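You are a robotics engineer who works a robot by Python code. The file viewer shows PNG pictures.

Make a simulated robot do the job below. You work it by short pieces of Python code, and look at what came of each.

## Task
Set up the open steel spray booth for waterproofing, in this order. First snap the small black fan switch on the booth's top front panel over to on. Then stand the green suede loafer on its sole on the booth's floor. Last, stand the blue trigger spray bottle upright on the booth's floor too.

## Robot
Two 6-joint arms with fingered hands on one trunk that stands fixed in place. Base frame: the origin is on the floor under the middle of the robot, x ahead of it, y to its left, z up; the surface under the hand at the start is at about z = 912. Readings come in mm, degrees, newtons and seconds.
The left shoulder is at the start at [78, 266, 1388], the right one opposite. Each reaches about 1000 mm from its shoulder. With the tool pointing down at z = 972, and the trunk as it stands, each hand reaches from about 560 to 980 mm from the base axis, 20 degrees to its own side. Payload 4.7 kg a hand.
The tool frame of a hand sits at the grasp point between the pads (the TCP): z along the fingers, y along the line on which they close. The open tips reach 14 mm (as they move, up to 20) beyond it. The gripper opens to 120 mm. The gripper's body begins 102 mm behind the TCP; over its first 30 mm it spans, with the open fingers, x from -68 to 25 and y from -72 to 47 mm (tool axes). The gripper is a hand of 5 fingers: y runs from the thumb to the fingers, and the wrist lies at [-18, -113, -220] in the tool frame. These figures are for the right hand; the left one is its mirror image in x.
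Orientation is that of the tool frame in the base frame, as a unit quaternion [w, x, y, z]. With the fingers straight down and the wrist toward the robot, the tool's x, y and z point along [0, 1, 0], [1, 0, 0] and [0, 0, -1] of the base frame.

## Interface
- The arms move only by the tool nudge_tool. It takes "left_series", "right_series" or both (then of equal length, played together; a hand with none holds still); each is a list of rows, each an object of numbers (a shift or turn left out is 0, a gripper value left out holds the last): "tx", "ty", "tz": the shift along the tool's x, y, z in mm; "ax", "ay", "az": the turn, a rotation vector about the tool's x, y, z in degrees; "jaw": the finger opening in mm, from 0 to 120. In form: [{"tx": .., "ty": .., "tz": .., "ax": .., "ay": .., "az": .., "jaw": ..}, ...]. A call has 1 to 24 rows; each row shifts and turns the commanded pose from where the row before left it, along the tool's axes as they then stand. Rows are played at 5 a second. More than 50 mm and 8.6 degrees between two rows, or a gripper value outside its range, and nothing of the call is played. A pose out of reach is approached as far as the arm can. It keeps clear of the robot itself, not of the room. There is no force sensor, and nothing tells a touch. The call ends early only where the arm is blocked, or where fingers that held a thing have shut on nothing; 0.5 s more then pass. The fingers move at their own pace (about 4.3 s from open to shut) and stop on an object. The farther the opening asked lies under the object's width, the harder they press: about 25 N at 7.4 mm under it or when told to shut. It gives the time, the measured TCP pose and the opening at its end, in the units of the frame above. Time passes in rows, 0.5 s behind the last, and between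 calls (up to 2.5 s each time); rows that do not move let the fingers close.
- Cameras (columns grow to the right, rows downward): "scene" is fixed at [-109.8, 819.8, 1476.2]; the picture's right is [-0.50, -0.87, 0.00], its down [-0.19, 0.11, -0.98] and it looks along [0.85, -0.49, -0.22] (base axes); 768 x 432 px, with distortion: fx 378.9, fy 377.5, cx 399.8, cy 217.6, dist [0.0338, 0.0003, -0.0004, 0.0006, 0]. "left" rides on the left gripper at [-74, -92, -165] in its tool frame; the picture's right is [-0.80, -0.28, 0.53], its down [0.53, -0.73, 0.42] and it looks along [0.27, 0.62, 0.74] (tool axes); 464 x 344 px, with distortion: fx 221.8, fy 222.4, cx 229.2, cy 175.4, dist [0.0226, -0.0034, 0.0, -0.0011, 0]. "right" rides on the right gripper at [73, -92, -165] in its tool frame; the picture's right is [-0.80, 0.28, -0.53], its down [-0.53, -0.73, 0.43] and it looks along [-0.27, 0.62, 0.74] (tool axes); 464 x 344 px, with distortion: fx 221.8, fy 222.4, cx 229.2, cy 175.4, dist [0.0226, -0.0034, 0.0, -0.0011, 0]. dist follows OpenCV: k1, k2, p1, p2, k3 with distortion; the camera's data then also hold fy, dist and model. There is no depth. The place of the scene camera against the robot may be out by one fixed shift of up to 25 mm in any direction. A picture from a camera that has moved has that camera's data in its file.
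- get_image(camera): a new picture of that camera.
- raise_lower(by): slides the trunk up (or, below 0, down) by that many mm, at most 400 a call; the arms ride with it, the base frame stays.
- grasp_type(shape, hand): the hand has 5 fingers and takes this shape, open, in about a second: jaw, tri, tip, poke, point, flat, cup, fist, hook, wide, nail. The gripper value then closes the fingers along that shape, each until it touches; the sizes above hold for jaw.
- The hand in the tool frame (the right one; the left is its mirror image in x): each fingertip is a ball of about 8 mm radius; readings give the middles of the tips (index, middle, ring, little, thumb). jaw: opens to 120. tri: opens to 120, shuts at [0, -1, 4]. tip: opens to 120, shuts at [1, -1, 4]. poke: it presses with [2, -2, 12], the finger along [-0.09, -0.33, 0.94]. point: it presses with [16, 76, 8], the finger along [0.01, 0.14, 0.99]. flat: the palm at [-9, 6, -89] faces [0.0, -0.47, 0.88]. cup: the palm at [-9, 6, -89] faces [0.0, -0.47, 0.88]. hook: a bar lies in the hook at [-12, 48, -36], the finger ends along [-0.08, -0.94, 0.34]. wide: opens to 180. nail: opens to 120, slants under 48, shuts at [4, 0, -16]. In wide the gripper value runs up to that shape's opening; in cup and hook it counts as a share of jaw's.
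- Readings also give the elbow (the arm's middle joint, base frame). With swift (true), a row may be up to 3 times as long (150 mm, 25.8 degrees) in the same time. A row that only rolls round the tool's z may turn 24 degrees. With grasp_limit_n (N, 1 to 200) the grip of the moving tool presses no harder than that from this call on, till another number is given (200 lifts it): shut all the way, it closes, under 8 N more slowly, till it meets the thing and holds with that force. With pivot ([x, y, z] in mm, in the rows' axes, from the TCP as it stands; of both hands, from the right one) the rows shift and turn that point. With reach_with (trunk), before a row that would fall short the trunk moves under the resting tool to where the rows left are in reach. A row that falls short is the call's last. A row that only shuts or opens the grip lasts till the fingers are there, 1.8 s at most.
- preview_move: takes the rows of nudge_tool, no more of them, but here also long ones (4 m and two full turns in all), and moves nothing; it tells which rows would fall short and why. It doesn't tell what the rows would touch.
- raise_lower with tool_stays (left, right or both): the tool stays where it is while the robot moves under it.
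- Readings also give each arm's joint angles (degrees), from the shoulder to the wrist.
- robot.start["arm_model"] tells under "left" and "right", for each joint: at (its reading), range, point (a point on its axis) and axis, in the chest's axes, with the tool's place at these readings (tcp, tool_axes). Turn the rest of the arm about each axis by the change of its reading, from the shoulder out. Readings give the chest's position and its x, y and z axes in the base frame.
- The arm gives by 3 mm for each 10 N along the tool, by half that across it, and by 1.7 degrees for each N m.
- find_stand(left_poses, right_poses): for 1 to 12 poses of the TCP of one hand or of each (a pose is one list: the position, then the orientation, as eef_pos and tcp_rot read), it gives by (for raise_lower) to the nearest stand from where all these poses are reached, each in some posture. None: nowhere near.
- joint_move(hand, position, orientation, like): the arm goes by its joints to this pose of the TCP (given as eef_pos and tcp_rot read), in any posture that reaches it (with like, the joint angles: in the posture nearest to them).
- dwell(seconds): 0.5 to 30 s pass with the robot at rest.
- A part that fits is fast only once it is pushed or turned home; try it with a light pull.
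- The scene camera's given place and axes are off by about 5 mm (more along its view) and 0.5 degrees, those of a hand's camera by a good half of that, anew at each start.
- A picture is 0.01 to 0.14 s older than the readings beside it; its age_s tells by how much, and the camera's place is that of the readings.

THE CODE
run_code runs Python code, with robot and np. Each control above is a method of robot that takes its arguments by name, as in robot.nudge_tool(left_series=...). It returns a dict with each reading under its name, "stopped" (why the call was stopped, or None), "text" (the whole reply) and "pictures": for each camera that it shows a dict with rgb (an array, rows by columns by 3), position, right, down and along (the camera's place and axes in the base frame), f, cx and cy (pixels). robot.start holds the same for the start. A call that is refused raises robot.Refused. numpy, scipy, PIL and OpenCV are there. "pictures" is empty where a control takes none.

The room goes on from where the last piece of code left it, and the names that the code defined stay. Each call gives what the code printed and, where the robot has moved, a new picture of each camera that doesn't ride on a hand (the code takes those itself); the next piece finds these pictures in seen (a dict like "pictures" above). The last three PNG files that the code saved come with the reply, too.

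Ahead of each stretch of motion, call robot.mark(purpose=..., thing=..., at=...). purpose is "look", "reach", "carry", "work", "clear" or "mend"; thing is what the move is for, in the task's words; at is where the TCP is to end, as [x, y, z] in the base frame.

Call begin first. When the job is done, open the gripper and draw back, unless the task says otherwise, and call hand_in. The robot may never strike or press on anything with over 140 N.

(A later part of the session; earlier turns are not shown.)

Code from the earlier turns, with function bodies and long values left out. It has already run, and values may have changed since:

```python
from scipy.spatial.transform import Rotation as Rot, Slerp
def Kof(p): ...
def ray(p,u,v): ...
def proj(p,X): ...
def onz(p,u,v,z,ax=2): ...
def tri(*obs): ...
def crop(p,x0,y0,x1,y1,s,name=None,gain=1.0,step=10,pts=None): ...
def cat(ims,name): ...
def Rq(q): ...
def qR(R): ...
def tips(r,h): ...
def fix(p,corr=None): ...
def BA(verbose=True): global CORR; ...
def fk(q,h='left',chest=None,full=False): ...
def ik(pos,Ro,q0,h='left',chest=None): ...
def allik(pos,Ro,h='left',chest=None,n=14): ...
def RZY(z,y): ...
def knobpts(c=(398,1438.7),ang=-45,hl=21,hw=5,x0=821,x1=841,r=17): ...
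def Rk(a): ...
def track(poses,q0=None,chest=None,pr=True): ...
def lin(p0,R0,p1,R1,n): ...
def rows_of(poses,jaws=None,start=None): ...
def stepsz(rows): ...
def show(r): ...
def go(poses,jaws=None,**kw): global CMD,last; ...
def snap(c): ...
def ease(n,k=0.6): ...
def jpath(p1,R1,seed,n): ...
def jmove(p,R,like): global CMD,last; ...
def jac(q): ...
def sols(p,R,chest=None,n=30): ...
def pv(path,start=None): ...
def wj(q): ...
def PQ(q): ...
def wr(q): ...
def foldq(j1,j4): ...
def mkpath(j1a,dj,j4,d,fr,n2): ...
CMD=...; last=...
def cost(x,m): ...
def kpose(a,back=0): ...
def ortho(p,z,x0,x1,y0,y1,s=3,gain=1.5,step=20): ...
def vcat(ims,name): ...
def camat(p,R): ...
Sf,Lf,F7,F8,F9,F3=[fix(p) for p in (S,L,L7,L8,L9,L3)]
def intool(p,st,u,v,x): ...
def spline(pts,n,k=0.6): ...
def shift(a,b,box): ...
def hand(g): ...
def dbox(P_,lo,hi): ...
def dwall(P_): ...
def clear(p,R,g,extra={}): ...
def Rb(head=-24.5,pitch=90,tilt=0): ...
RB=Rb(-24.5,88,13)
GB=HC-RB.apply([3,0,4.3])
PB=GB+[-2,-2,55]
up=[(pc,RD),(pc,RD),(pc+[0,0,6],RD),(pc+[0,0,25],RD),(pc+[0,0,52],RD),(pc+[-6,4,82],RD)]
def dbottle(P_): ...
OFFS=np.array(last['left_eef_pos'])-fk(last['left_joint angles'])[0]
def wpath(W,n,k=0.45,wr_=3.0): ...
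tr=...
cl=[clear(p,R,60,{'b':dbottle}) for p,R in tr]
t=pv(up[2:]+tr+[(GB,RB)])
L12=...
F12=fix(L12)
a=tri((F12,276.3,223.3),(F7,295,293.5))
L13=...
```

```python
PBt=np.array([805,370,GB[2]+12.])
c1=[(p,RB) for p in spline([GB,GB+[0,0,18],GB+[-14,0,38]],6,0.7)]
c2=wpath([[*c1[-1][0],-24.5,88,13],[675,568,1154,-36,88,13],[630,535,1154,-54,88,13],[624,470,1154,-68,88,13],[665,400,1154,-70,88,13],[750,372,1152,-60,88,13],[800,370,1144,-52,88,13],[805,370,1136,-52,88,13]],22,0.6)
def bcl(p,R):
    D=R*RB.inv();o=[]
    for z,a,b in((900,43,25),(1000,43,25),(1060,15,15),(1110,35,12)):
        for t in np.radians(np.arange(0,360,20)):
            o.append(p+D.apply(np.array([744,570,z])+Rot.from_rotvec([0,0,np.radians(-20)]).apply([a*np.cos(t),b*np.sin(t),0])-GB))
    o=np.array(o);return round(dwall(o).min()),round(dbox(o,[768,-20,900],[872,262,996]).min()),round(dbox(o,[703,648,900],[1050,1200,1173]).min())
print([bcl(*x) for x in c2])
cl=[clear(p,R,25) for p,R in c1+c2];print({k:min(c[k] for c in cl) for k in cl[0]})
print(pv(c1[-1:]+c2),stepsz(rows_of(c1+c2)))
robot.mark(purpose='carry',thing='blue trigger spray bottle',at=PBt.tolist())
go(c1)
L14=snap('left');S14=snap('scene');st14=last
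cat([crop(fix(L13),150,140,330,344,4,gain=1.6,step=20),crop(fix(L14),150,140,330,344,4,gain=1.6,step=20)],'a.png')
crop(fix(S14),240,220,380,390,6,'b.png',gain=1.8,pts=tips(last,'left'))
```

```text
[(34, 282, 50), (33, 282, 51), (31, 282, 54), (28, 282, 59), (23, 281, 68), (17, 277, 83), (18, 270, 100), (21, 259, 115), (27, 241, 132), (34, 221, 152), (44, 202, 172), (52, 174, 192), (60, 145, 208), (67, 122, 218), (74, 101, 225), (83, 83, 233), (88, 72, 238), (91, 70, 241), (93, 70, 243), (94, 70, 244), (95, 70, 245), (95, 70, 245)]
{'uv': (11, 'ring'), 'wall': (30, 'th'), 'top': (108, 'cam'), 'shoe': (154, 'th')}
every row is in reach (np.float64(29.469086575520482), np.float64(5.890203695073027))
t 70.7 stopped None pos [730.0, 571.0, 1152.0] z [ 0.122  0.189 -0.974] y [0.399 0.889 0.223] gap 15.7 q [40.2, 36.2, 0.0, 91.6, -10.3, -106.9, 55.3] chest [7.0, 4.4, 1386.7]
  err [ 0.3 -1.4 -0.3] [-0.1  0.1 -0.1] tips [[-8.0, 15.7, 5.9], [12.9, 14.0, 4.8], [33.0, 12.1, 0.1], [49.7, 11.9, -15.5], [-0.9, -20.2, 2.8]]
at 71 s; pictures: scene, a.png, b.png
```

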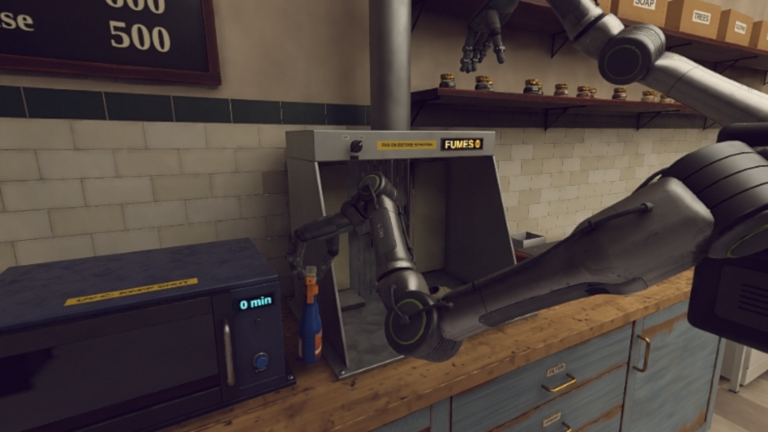

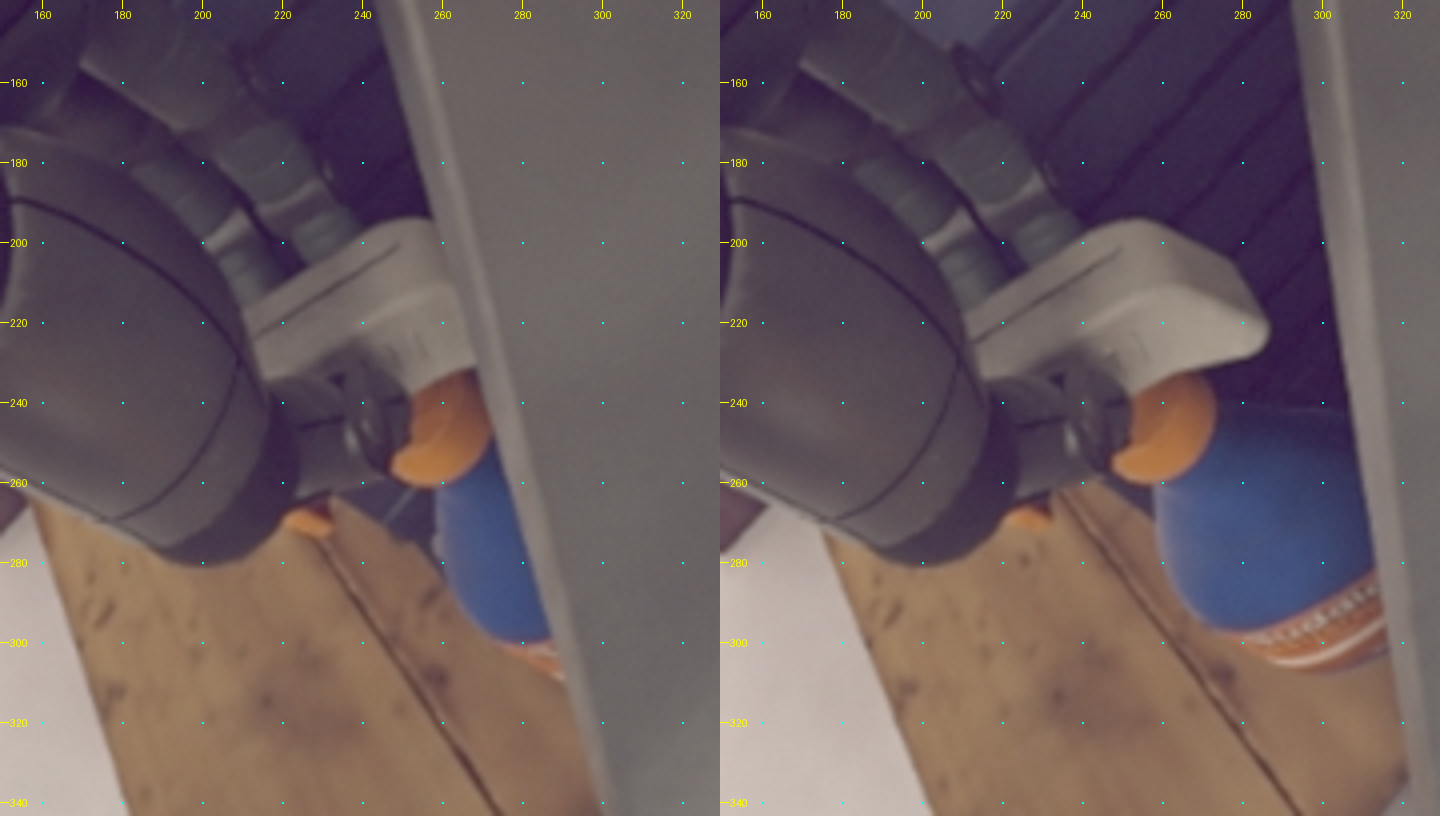

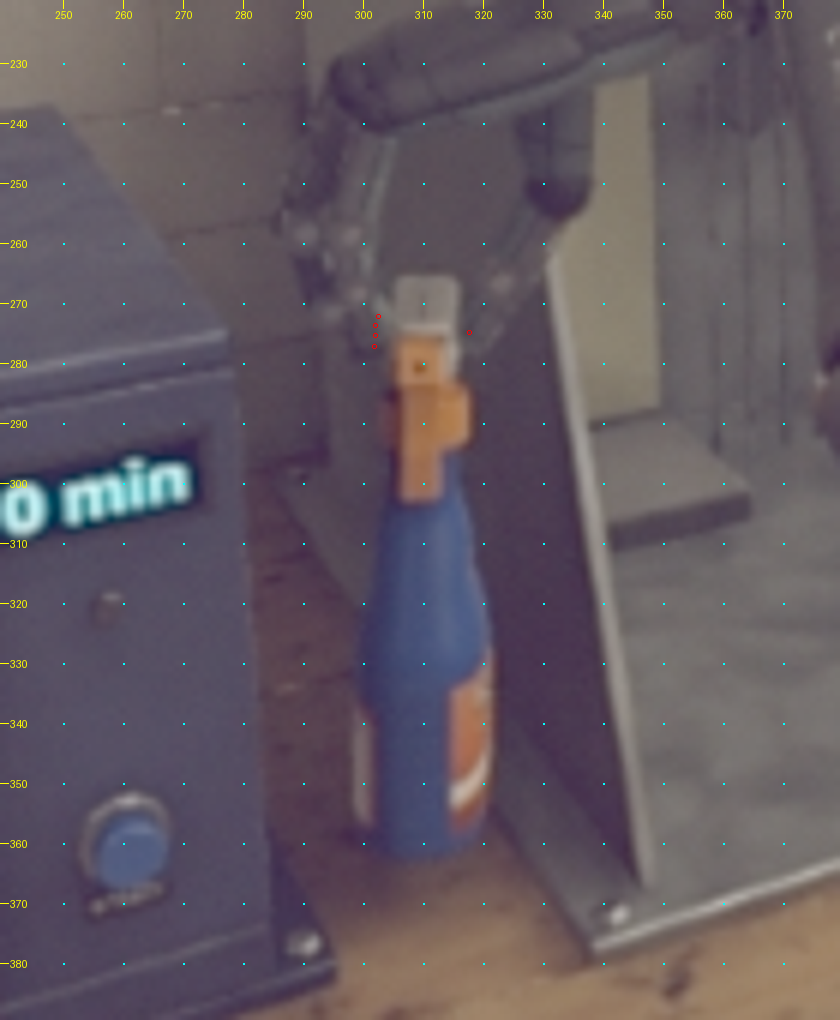

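```python
c2=wpath([[*c1[-1][0],-24.5,88,13],[668,576,1155,-36,88,13],[620,542,1155,-54,88,12.5],[616,470,1155,-70,88,12],[662,398,1155,-70,88,11.5],[750,372,1153,-60,88,11],[800,372,1145,-52,88,11],[805,372,1136,-52,88,11]],23,0.65)
print([bcl(*x)[0] for x in c2]);cl=[clear(p,R,20) for p,R in c2];print({k:min(c[k] for c in cl) for k in cl[0]})
t=pv(c2);print(t,stepsz(rows_of(c2)))
if 'short' not in t:
    go(c2)
    L15=snap('left');S15=snap('scene');R15=snap('right');st15=last
    cat([crop(fix(L14),150,140,350,344,3,gain=1.6,step=20),crop(fix(L15),150,140,350,344,3,gain=1.6,step=20)],'a.png')
    crop(fix(S15),320,210,480,380,6,'b.png',gain=1.8,pts=tips(last,'left'))
    crop(fix(R15),0,50,240,300,4,'c.png',gain=1.8,step=20)
```

```text
[35, 36, 36, 36, 34, 30, 28, 31, 34, 40, 48, 57, 63, 70, 74, 81, 88, 91, 93, 94, 95, 95, 95]
{'uv': (19, 'ring'), 'wall': (51, 'lit'), 'top': (107, 'cam'), 'shoe': (157, 'th')}
every row is in reach (np.float64(30.90152402040761), np.float64(6.4250286460762585))
t 78.5 stopped None pos [805.3, 372.1, 1134.8] z [ 0.166  0.09  -0.982] y [0.774 0.606 0.186] gap 15.8 q [45.3, 18.7, 0.0, 90.6, -11.4, -97.6, 38.5] chest [8.4, 3.0, 1387.0]
  err [ 0.3  0.1 -1.2] [ 0.   0.4 -0.3] tips [[-6.0, 16.8, 4.3], [12.9, 14.0, 4.8], [33.0, 12.1, 0.1], [51.9, 12.1, -14.7], [0.1, -21.1, 3.0]]
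at 79 s; pictures: scene, a.png, b.png, c.png
```

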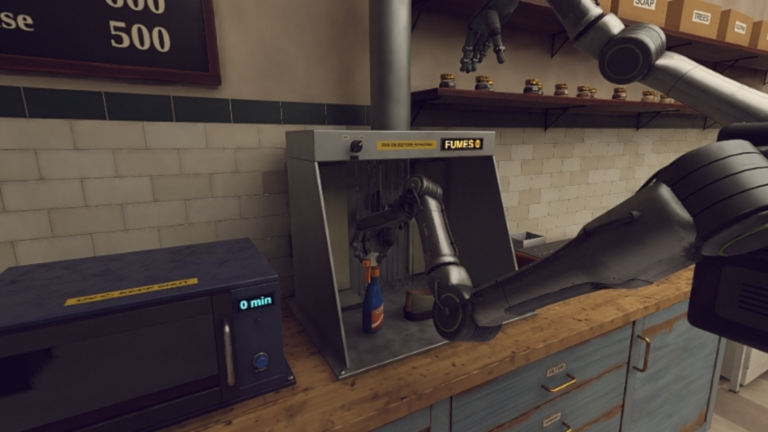

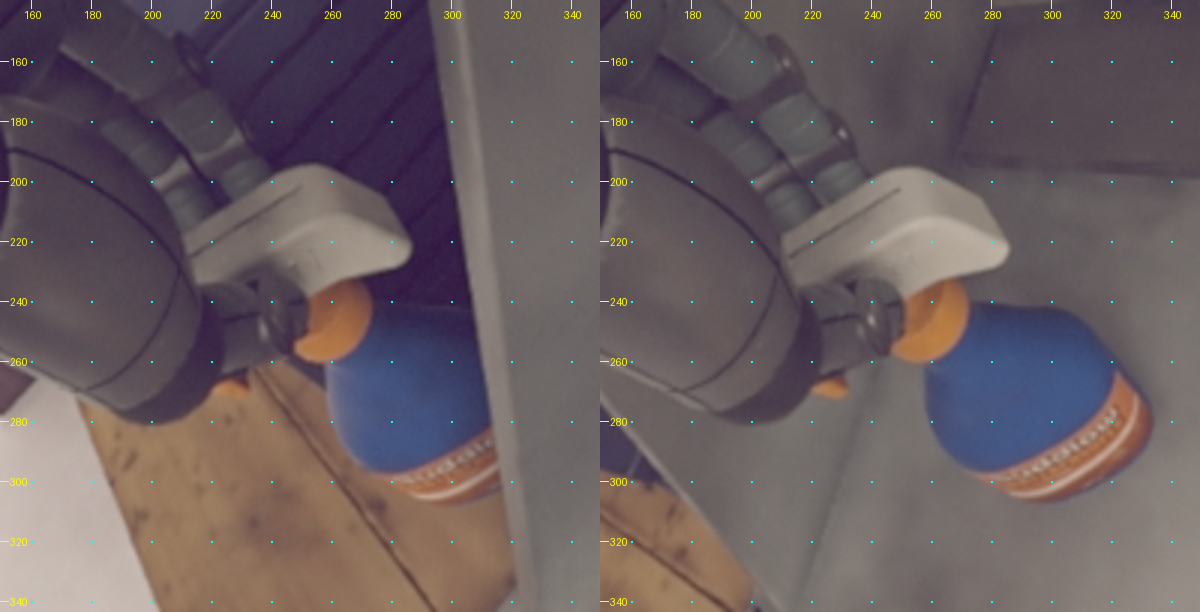

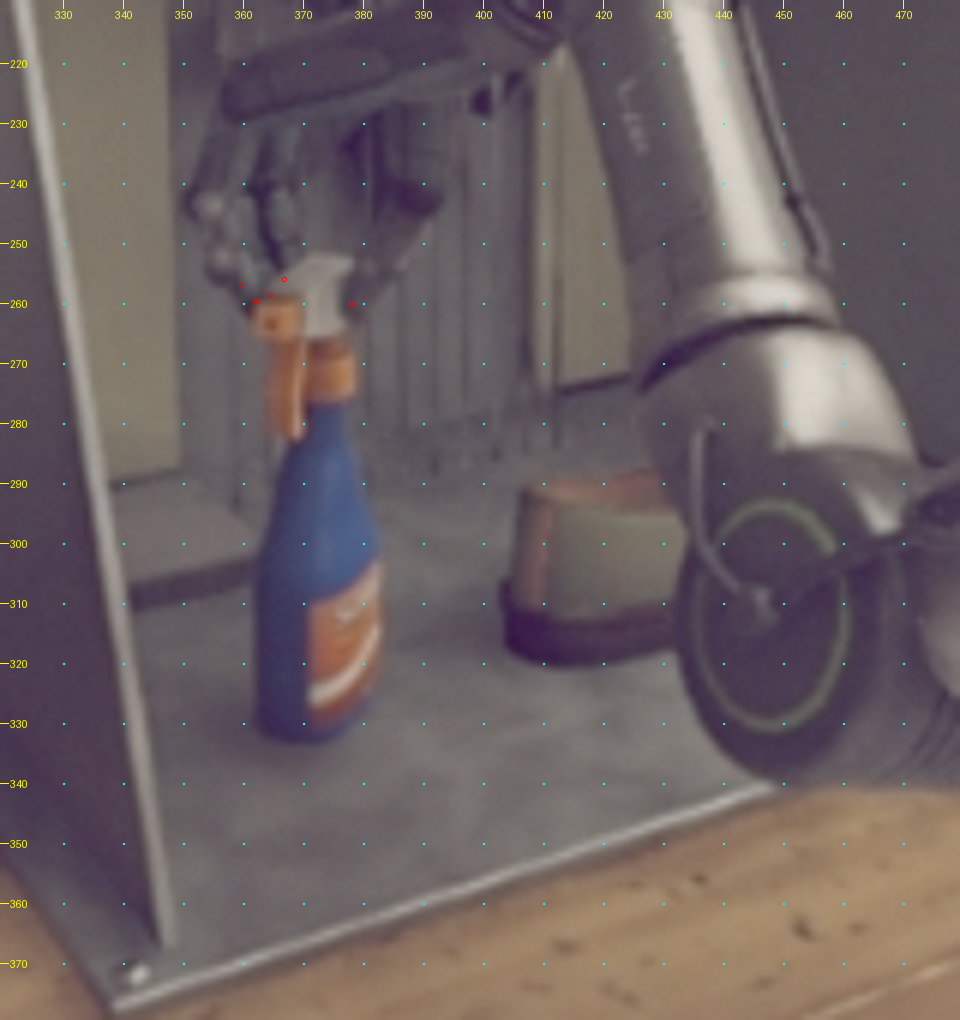

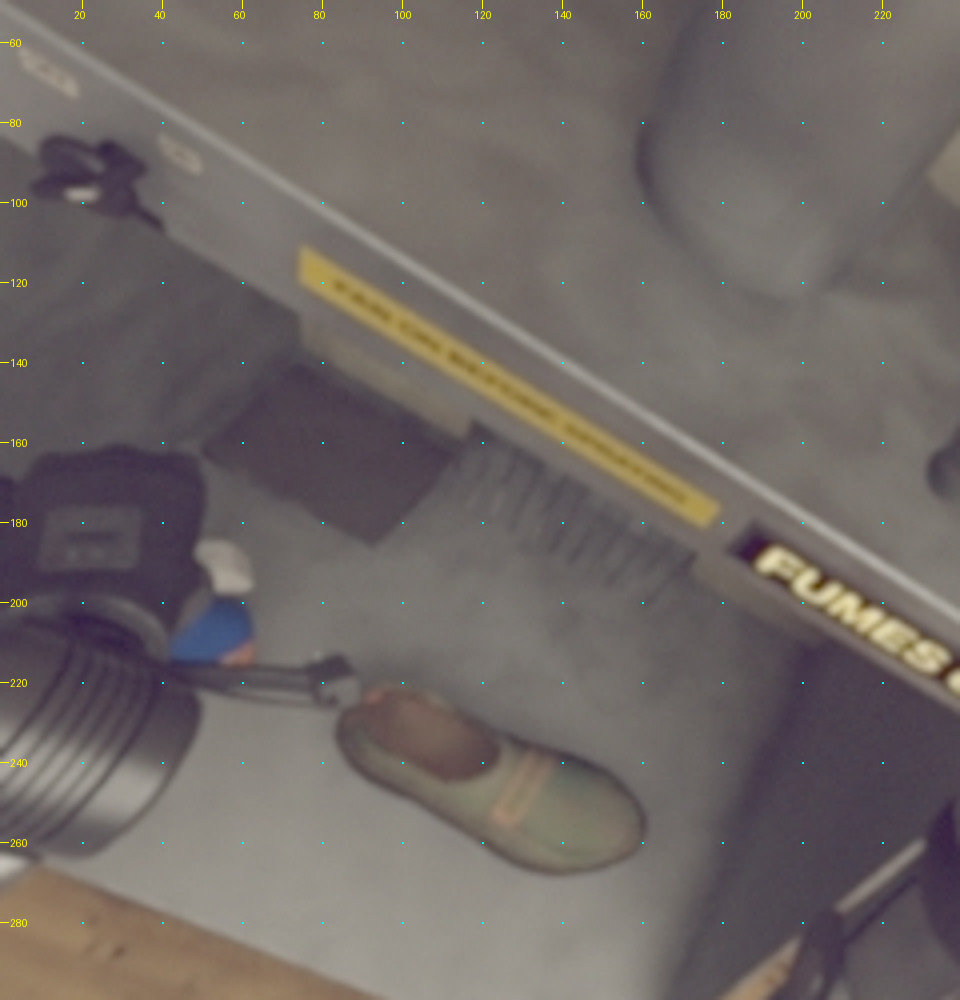

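```python
pc,Rc=CMD[0].copy(),CMD[1]
robot.mark(purpose='carry',thing='blue trigger spray bottle',at=[805,372,1124])
go([(np.array([805,372,z]),Rc) for z in (1131.5,1127.5,1125,1124)])
L16=snap('left');S16=snap('scene')
for box in((285,275,325,300),(240,195,285,228)): print(shift(L15,L16,box))
print(shift(S15,S16,(362,300,384,334)),shift(S15,S16,(352,215,392,250)))
cat([crop(fix(S15),340,230,410,350,7,gain=1.8),crop(fix(S16),340,230,410,350,7,gain=1.8)],'a.png')
```

```text
t 80.7 stopped None pos [804.6, 371.8, 1125.9] z [ 0.169  0.088 -0.982] y [0.773 0.606 0.188] gap 15.8 q [44.5, 18.2, 0.0, 90.3, -11.8, -96.4, 38.8] chest [6.2, 1.4, 1386.4]
  err [-0.4 -0.2  1.9] [-0.1  0.2 -0.3] tips [[-6.0, 16.8, 4.3], [12.9, 14.0, 4.8], [33.0, 12.1, 0.1], [51.9, 12.1, -14.7], [0.1, -21.1, 3.0]]
(0.25, 0.25, 1.0)
(0.0, -0.25, 1.0)
(0.5, 2.5, 0.99) (0.25, 3.25, 0.72)
at 81 s; pictures: scene, a.png
```

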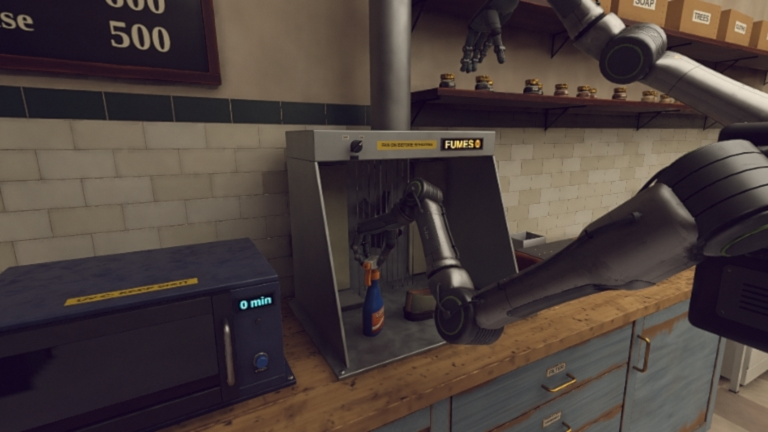

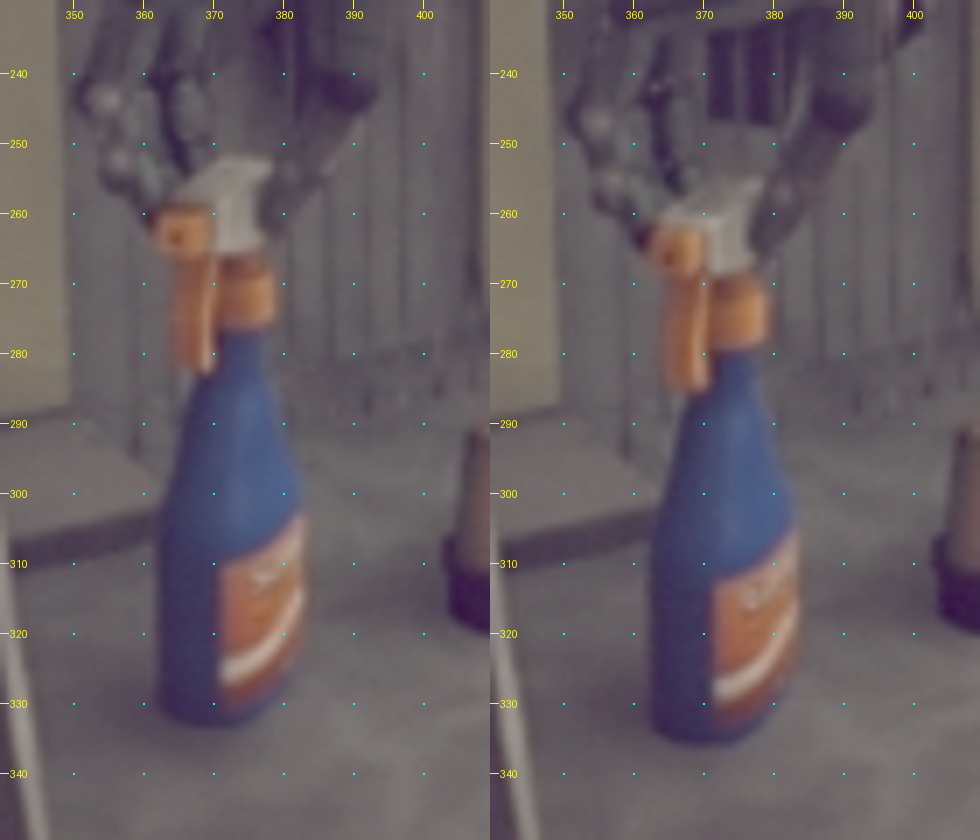

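```python
pc,Rc=CMD[0].copy(),CMD[1]
ret=wpath([[*pc,-52,88,11],[803,371,1150,-52,88,11],[790,370,1180,-55,87,10],[720,372,1195,-72,82,5],[600,385,1195,-88,78,0]],13,0.65)
cl=[clear(p,R,70) for p,R in ret];print({k:min(c[k] for c in cl) for k in cl[0]})
t=pv(ret);print(t,stepsz(rows_of(ret)))
if 'short' not in t:
    robot.mark(purpose='clear',thing='blue trigger spray bottle',at=ret[-1][0].tolist())
    go([(pc,Rc)]+ret,68)
    L17=snap('left');S17=snap('scene');R17=snap('right')
    crop(fix(S17),275,115,545,385,4,'a.png',gain=1.6,step=20)
    cat([crop(fix(R17),0,50,240,330,3,gain=1.8,step=20),crop(fix(L17),150,0,464,280,3,gain=1.6,step=20)],'b.png')
```

```text
{'uv': (194, 'lit'), 'wall': (44, 'lit'), 'top': (89, 'cam'), 'shoe': (144, 'th')}
every row is in reach (np.float64(24.687786045657447), np.float64(6.6941635508922275))
t 88.1 stopped None pos [600.9, 384.1, 1195.1] z [ 0.007 -0.208 -0.978] y [ 0.999  0.035 -0.001] gap 66.9 q [30.2, 54.3, 0.0, 121.2, 58.1, -96.7, 42.8] chest [5.6, 3.1, 1387.3]
  err [ 0.9 -0.9  0.1] [-0.   0.1  0. ] tips [[-7.1, 42.5, 5.4], [13.3, 42.1, 5.2], [32.3, 43.9, -0.3], [51.5, 44.9, -13.8], [0.8, -43.8, 4.5]]
at 89 s; pictures: scene, a.png, b.png
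```

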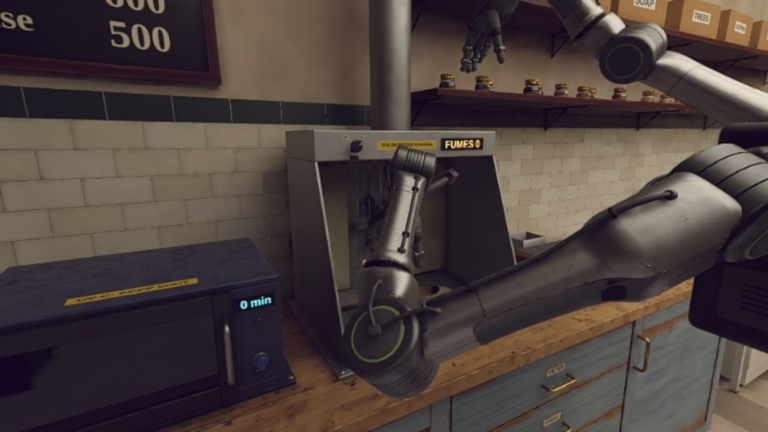

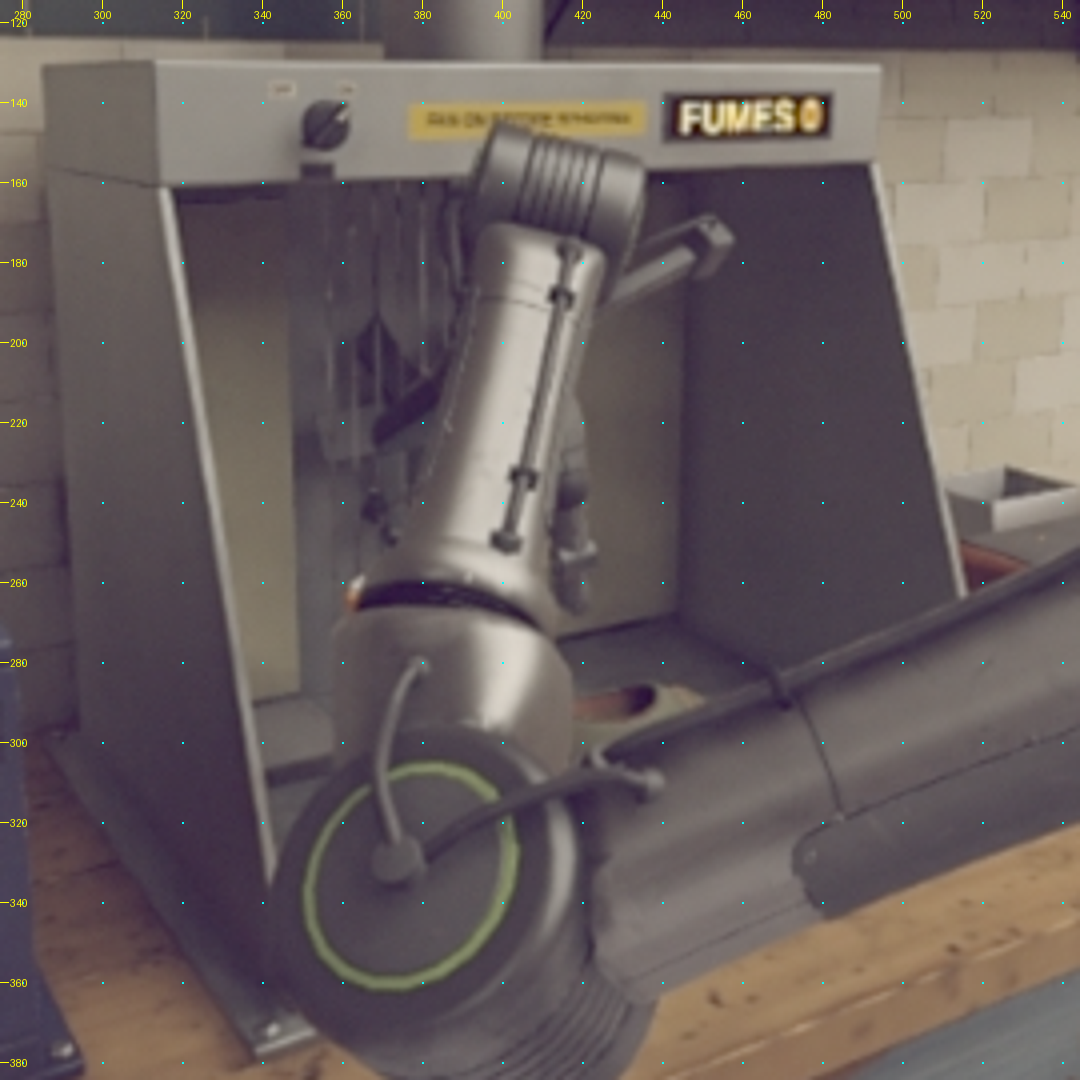

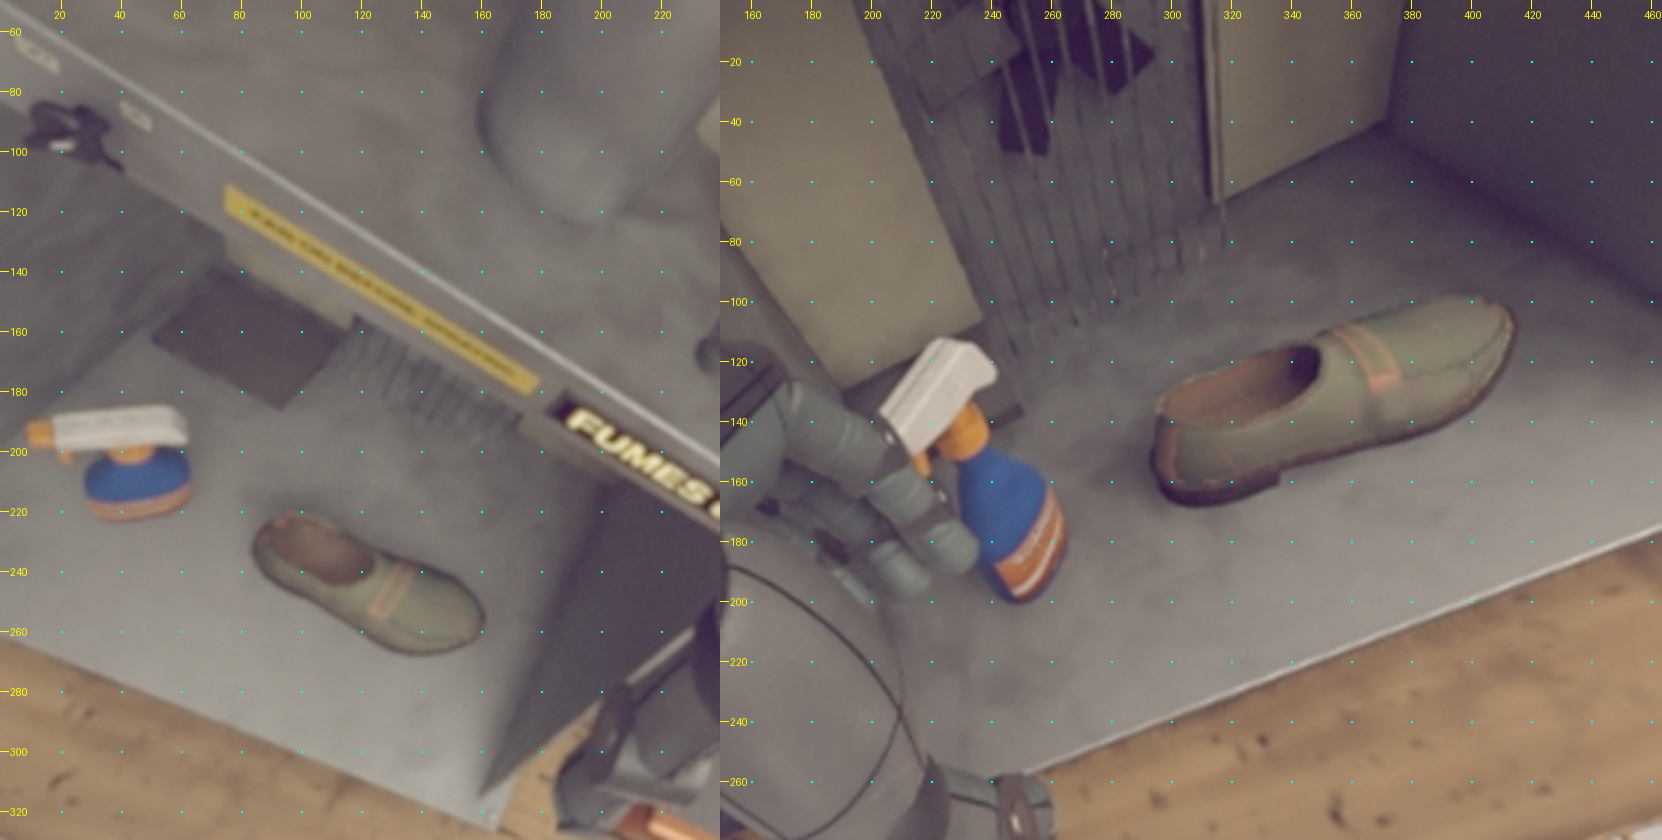

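Request:
hand_in()

```text
Handed in.
```

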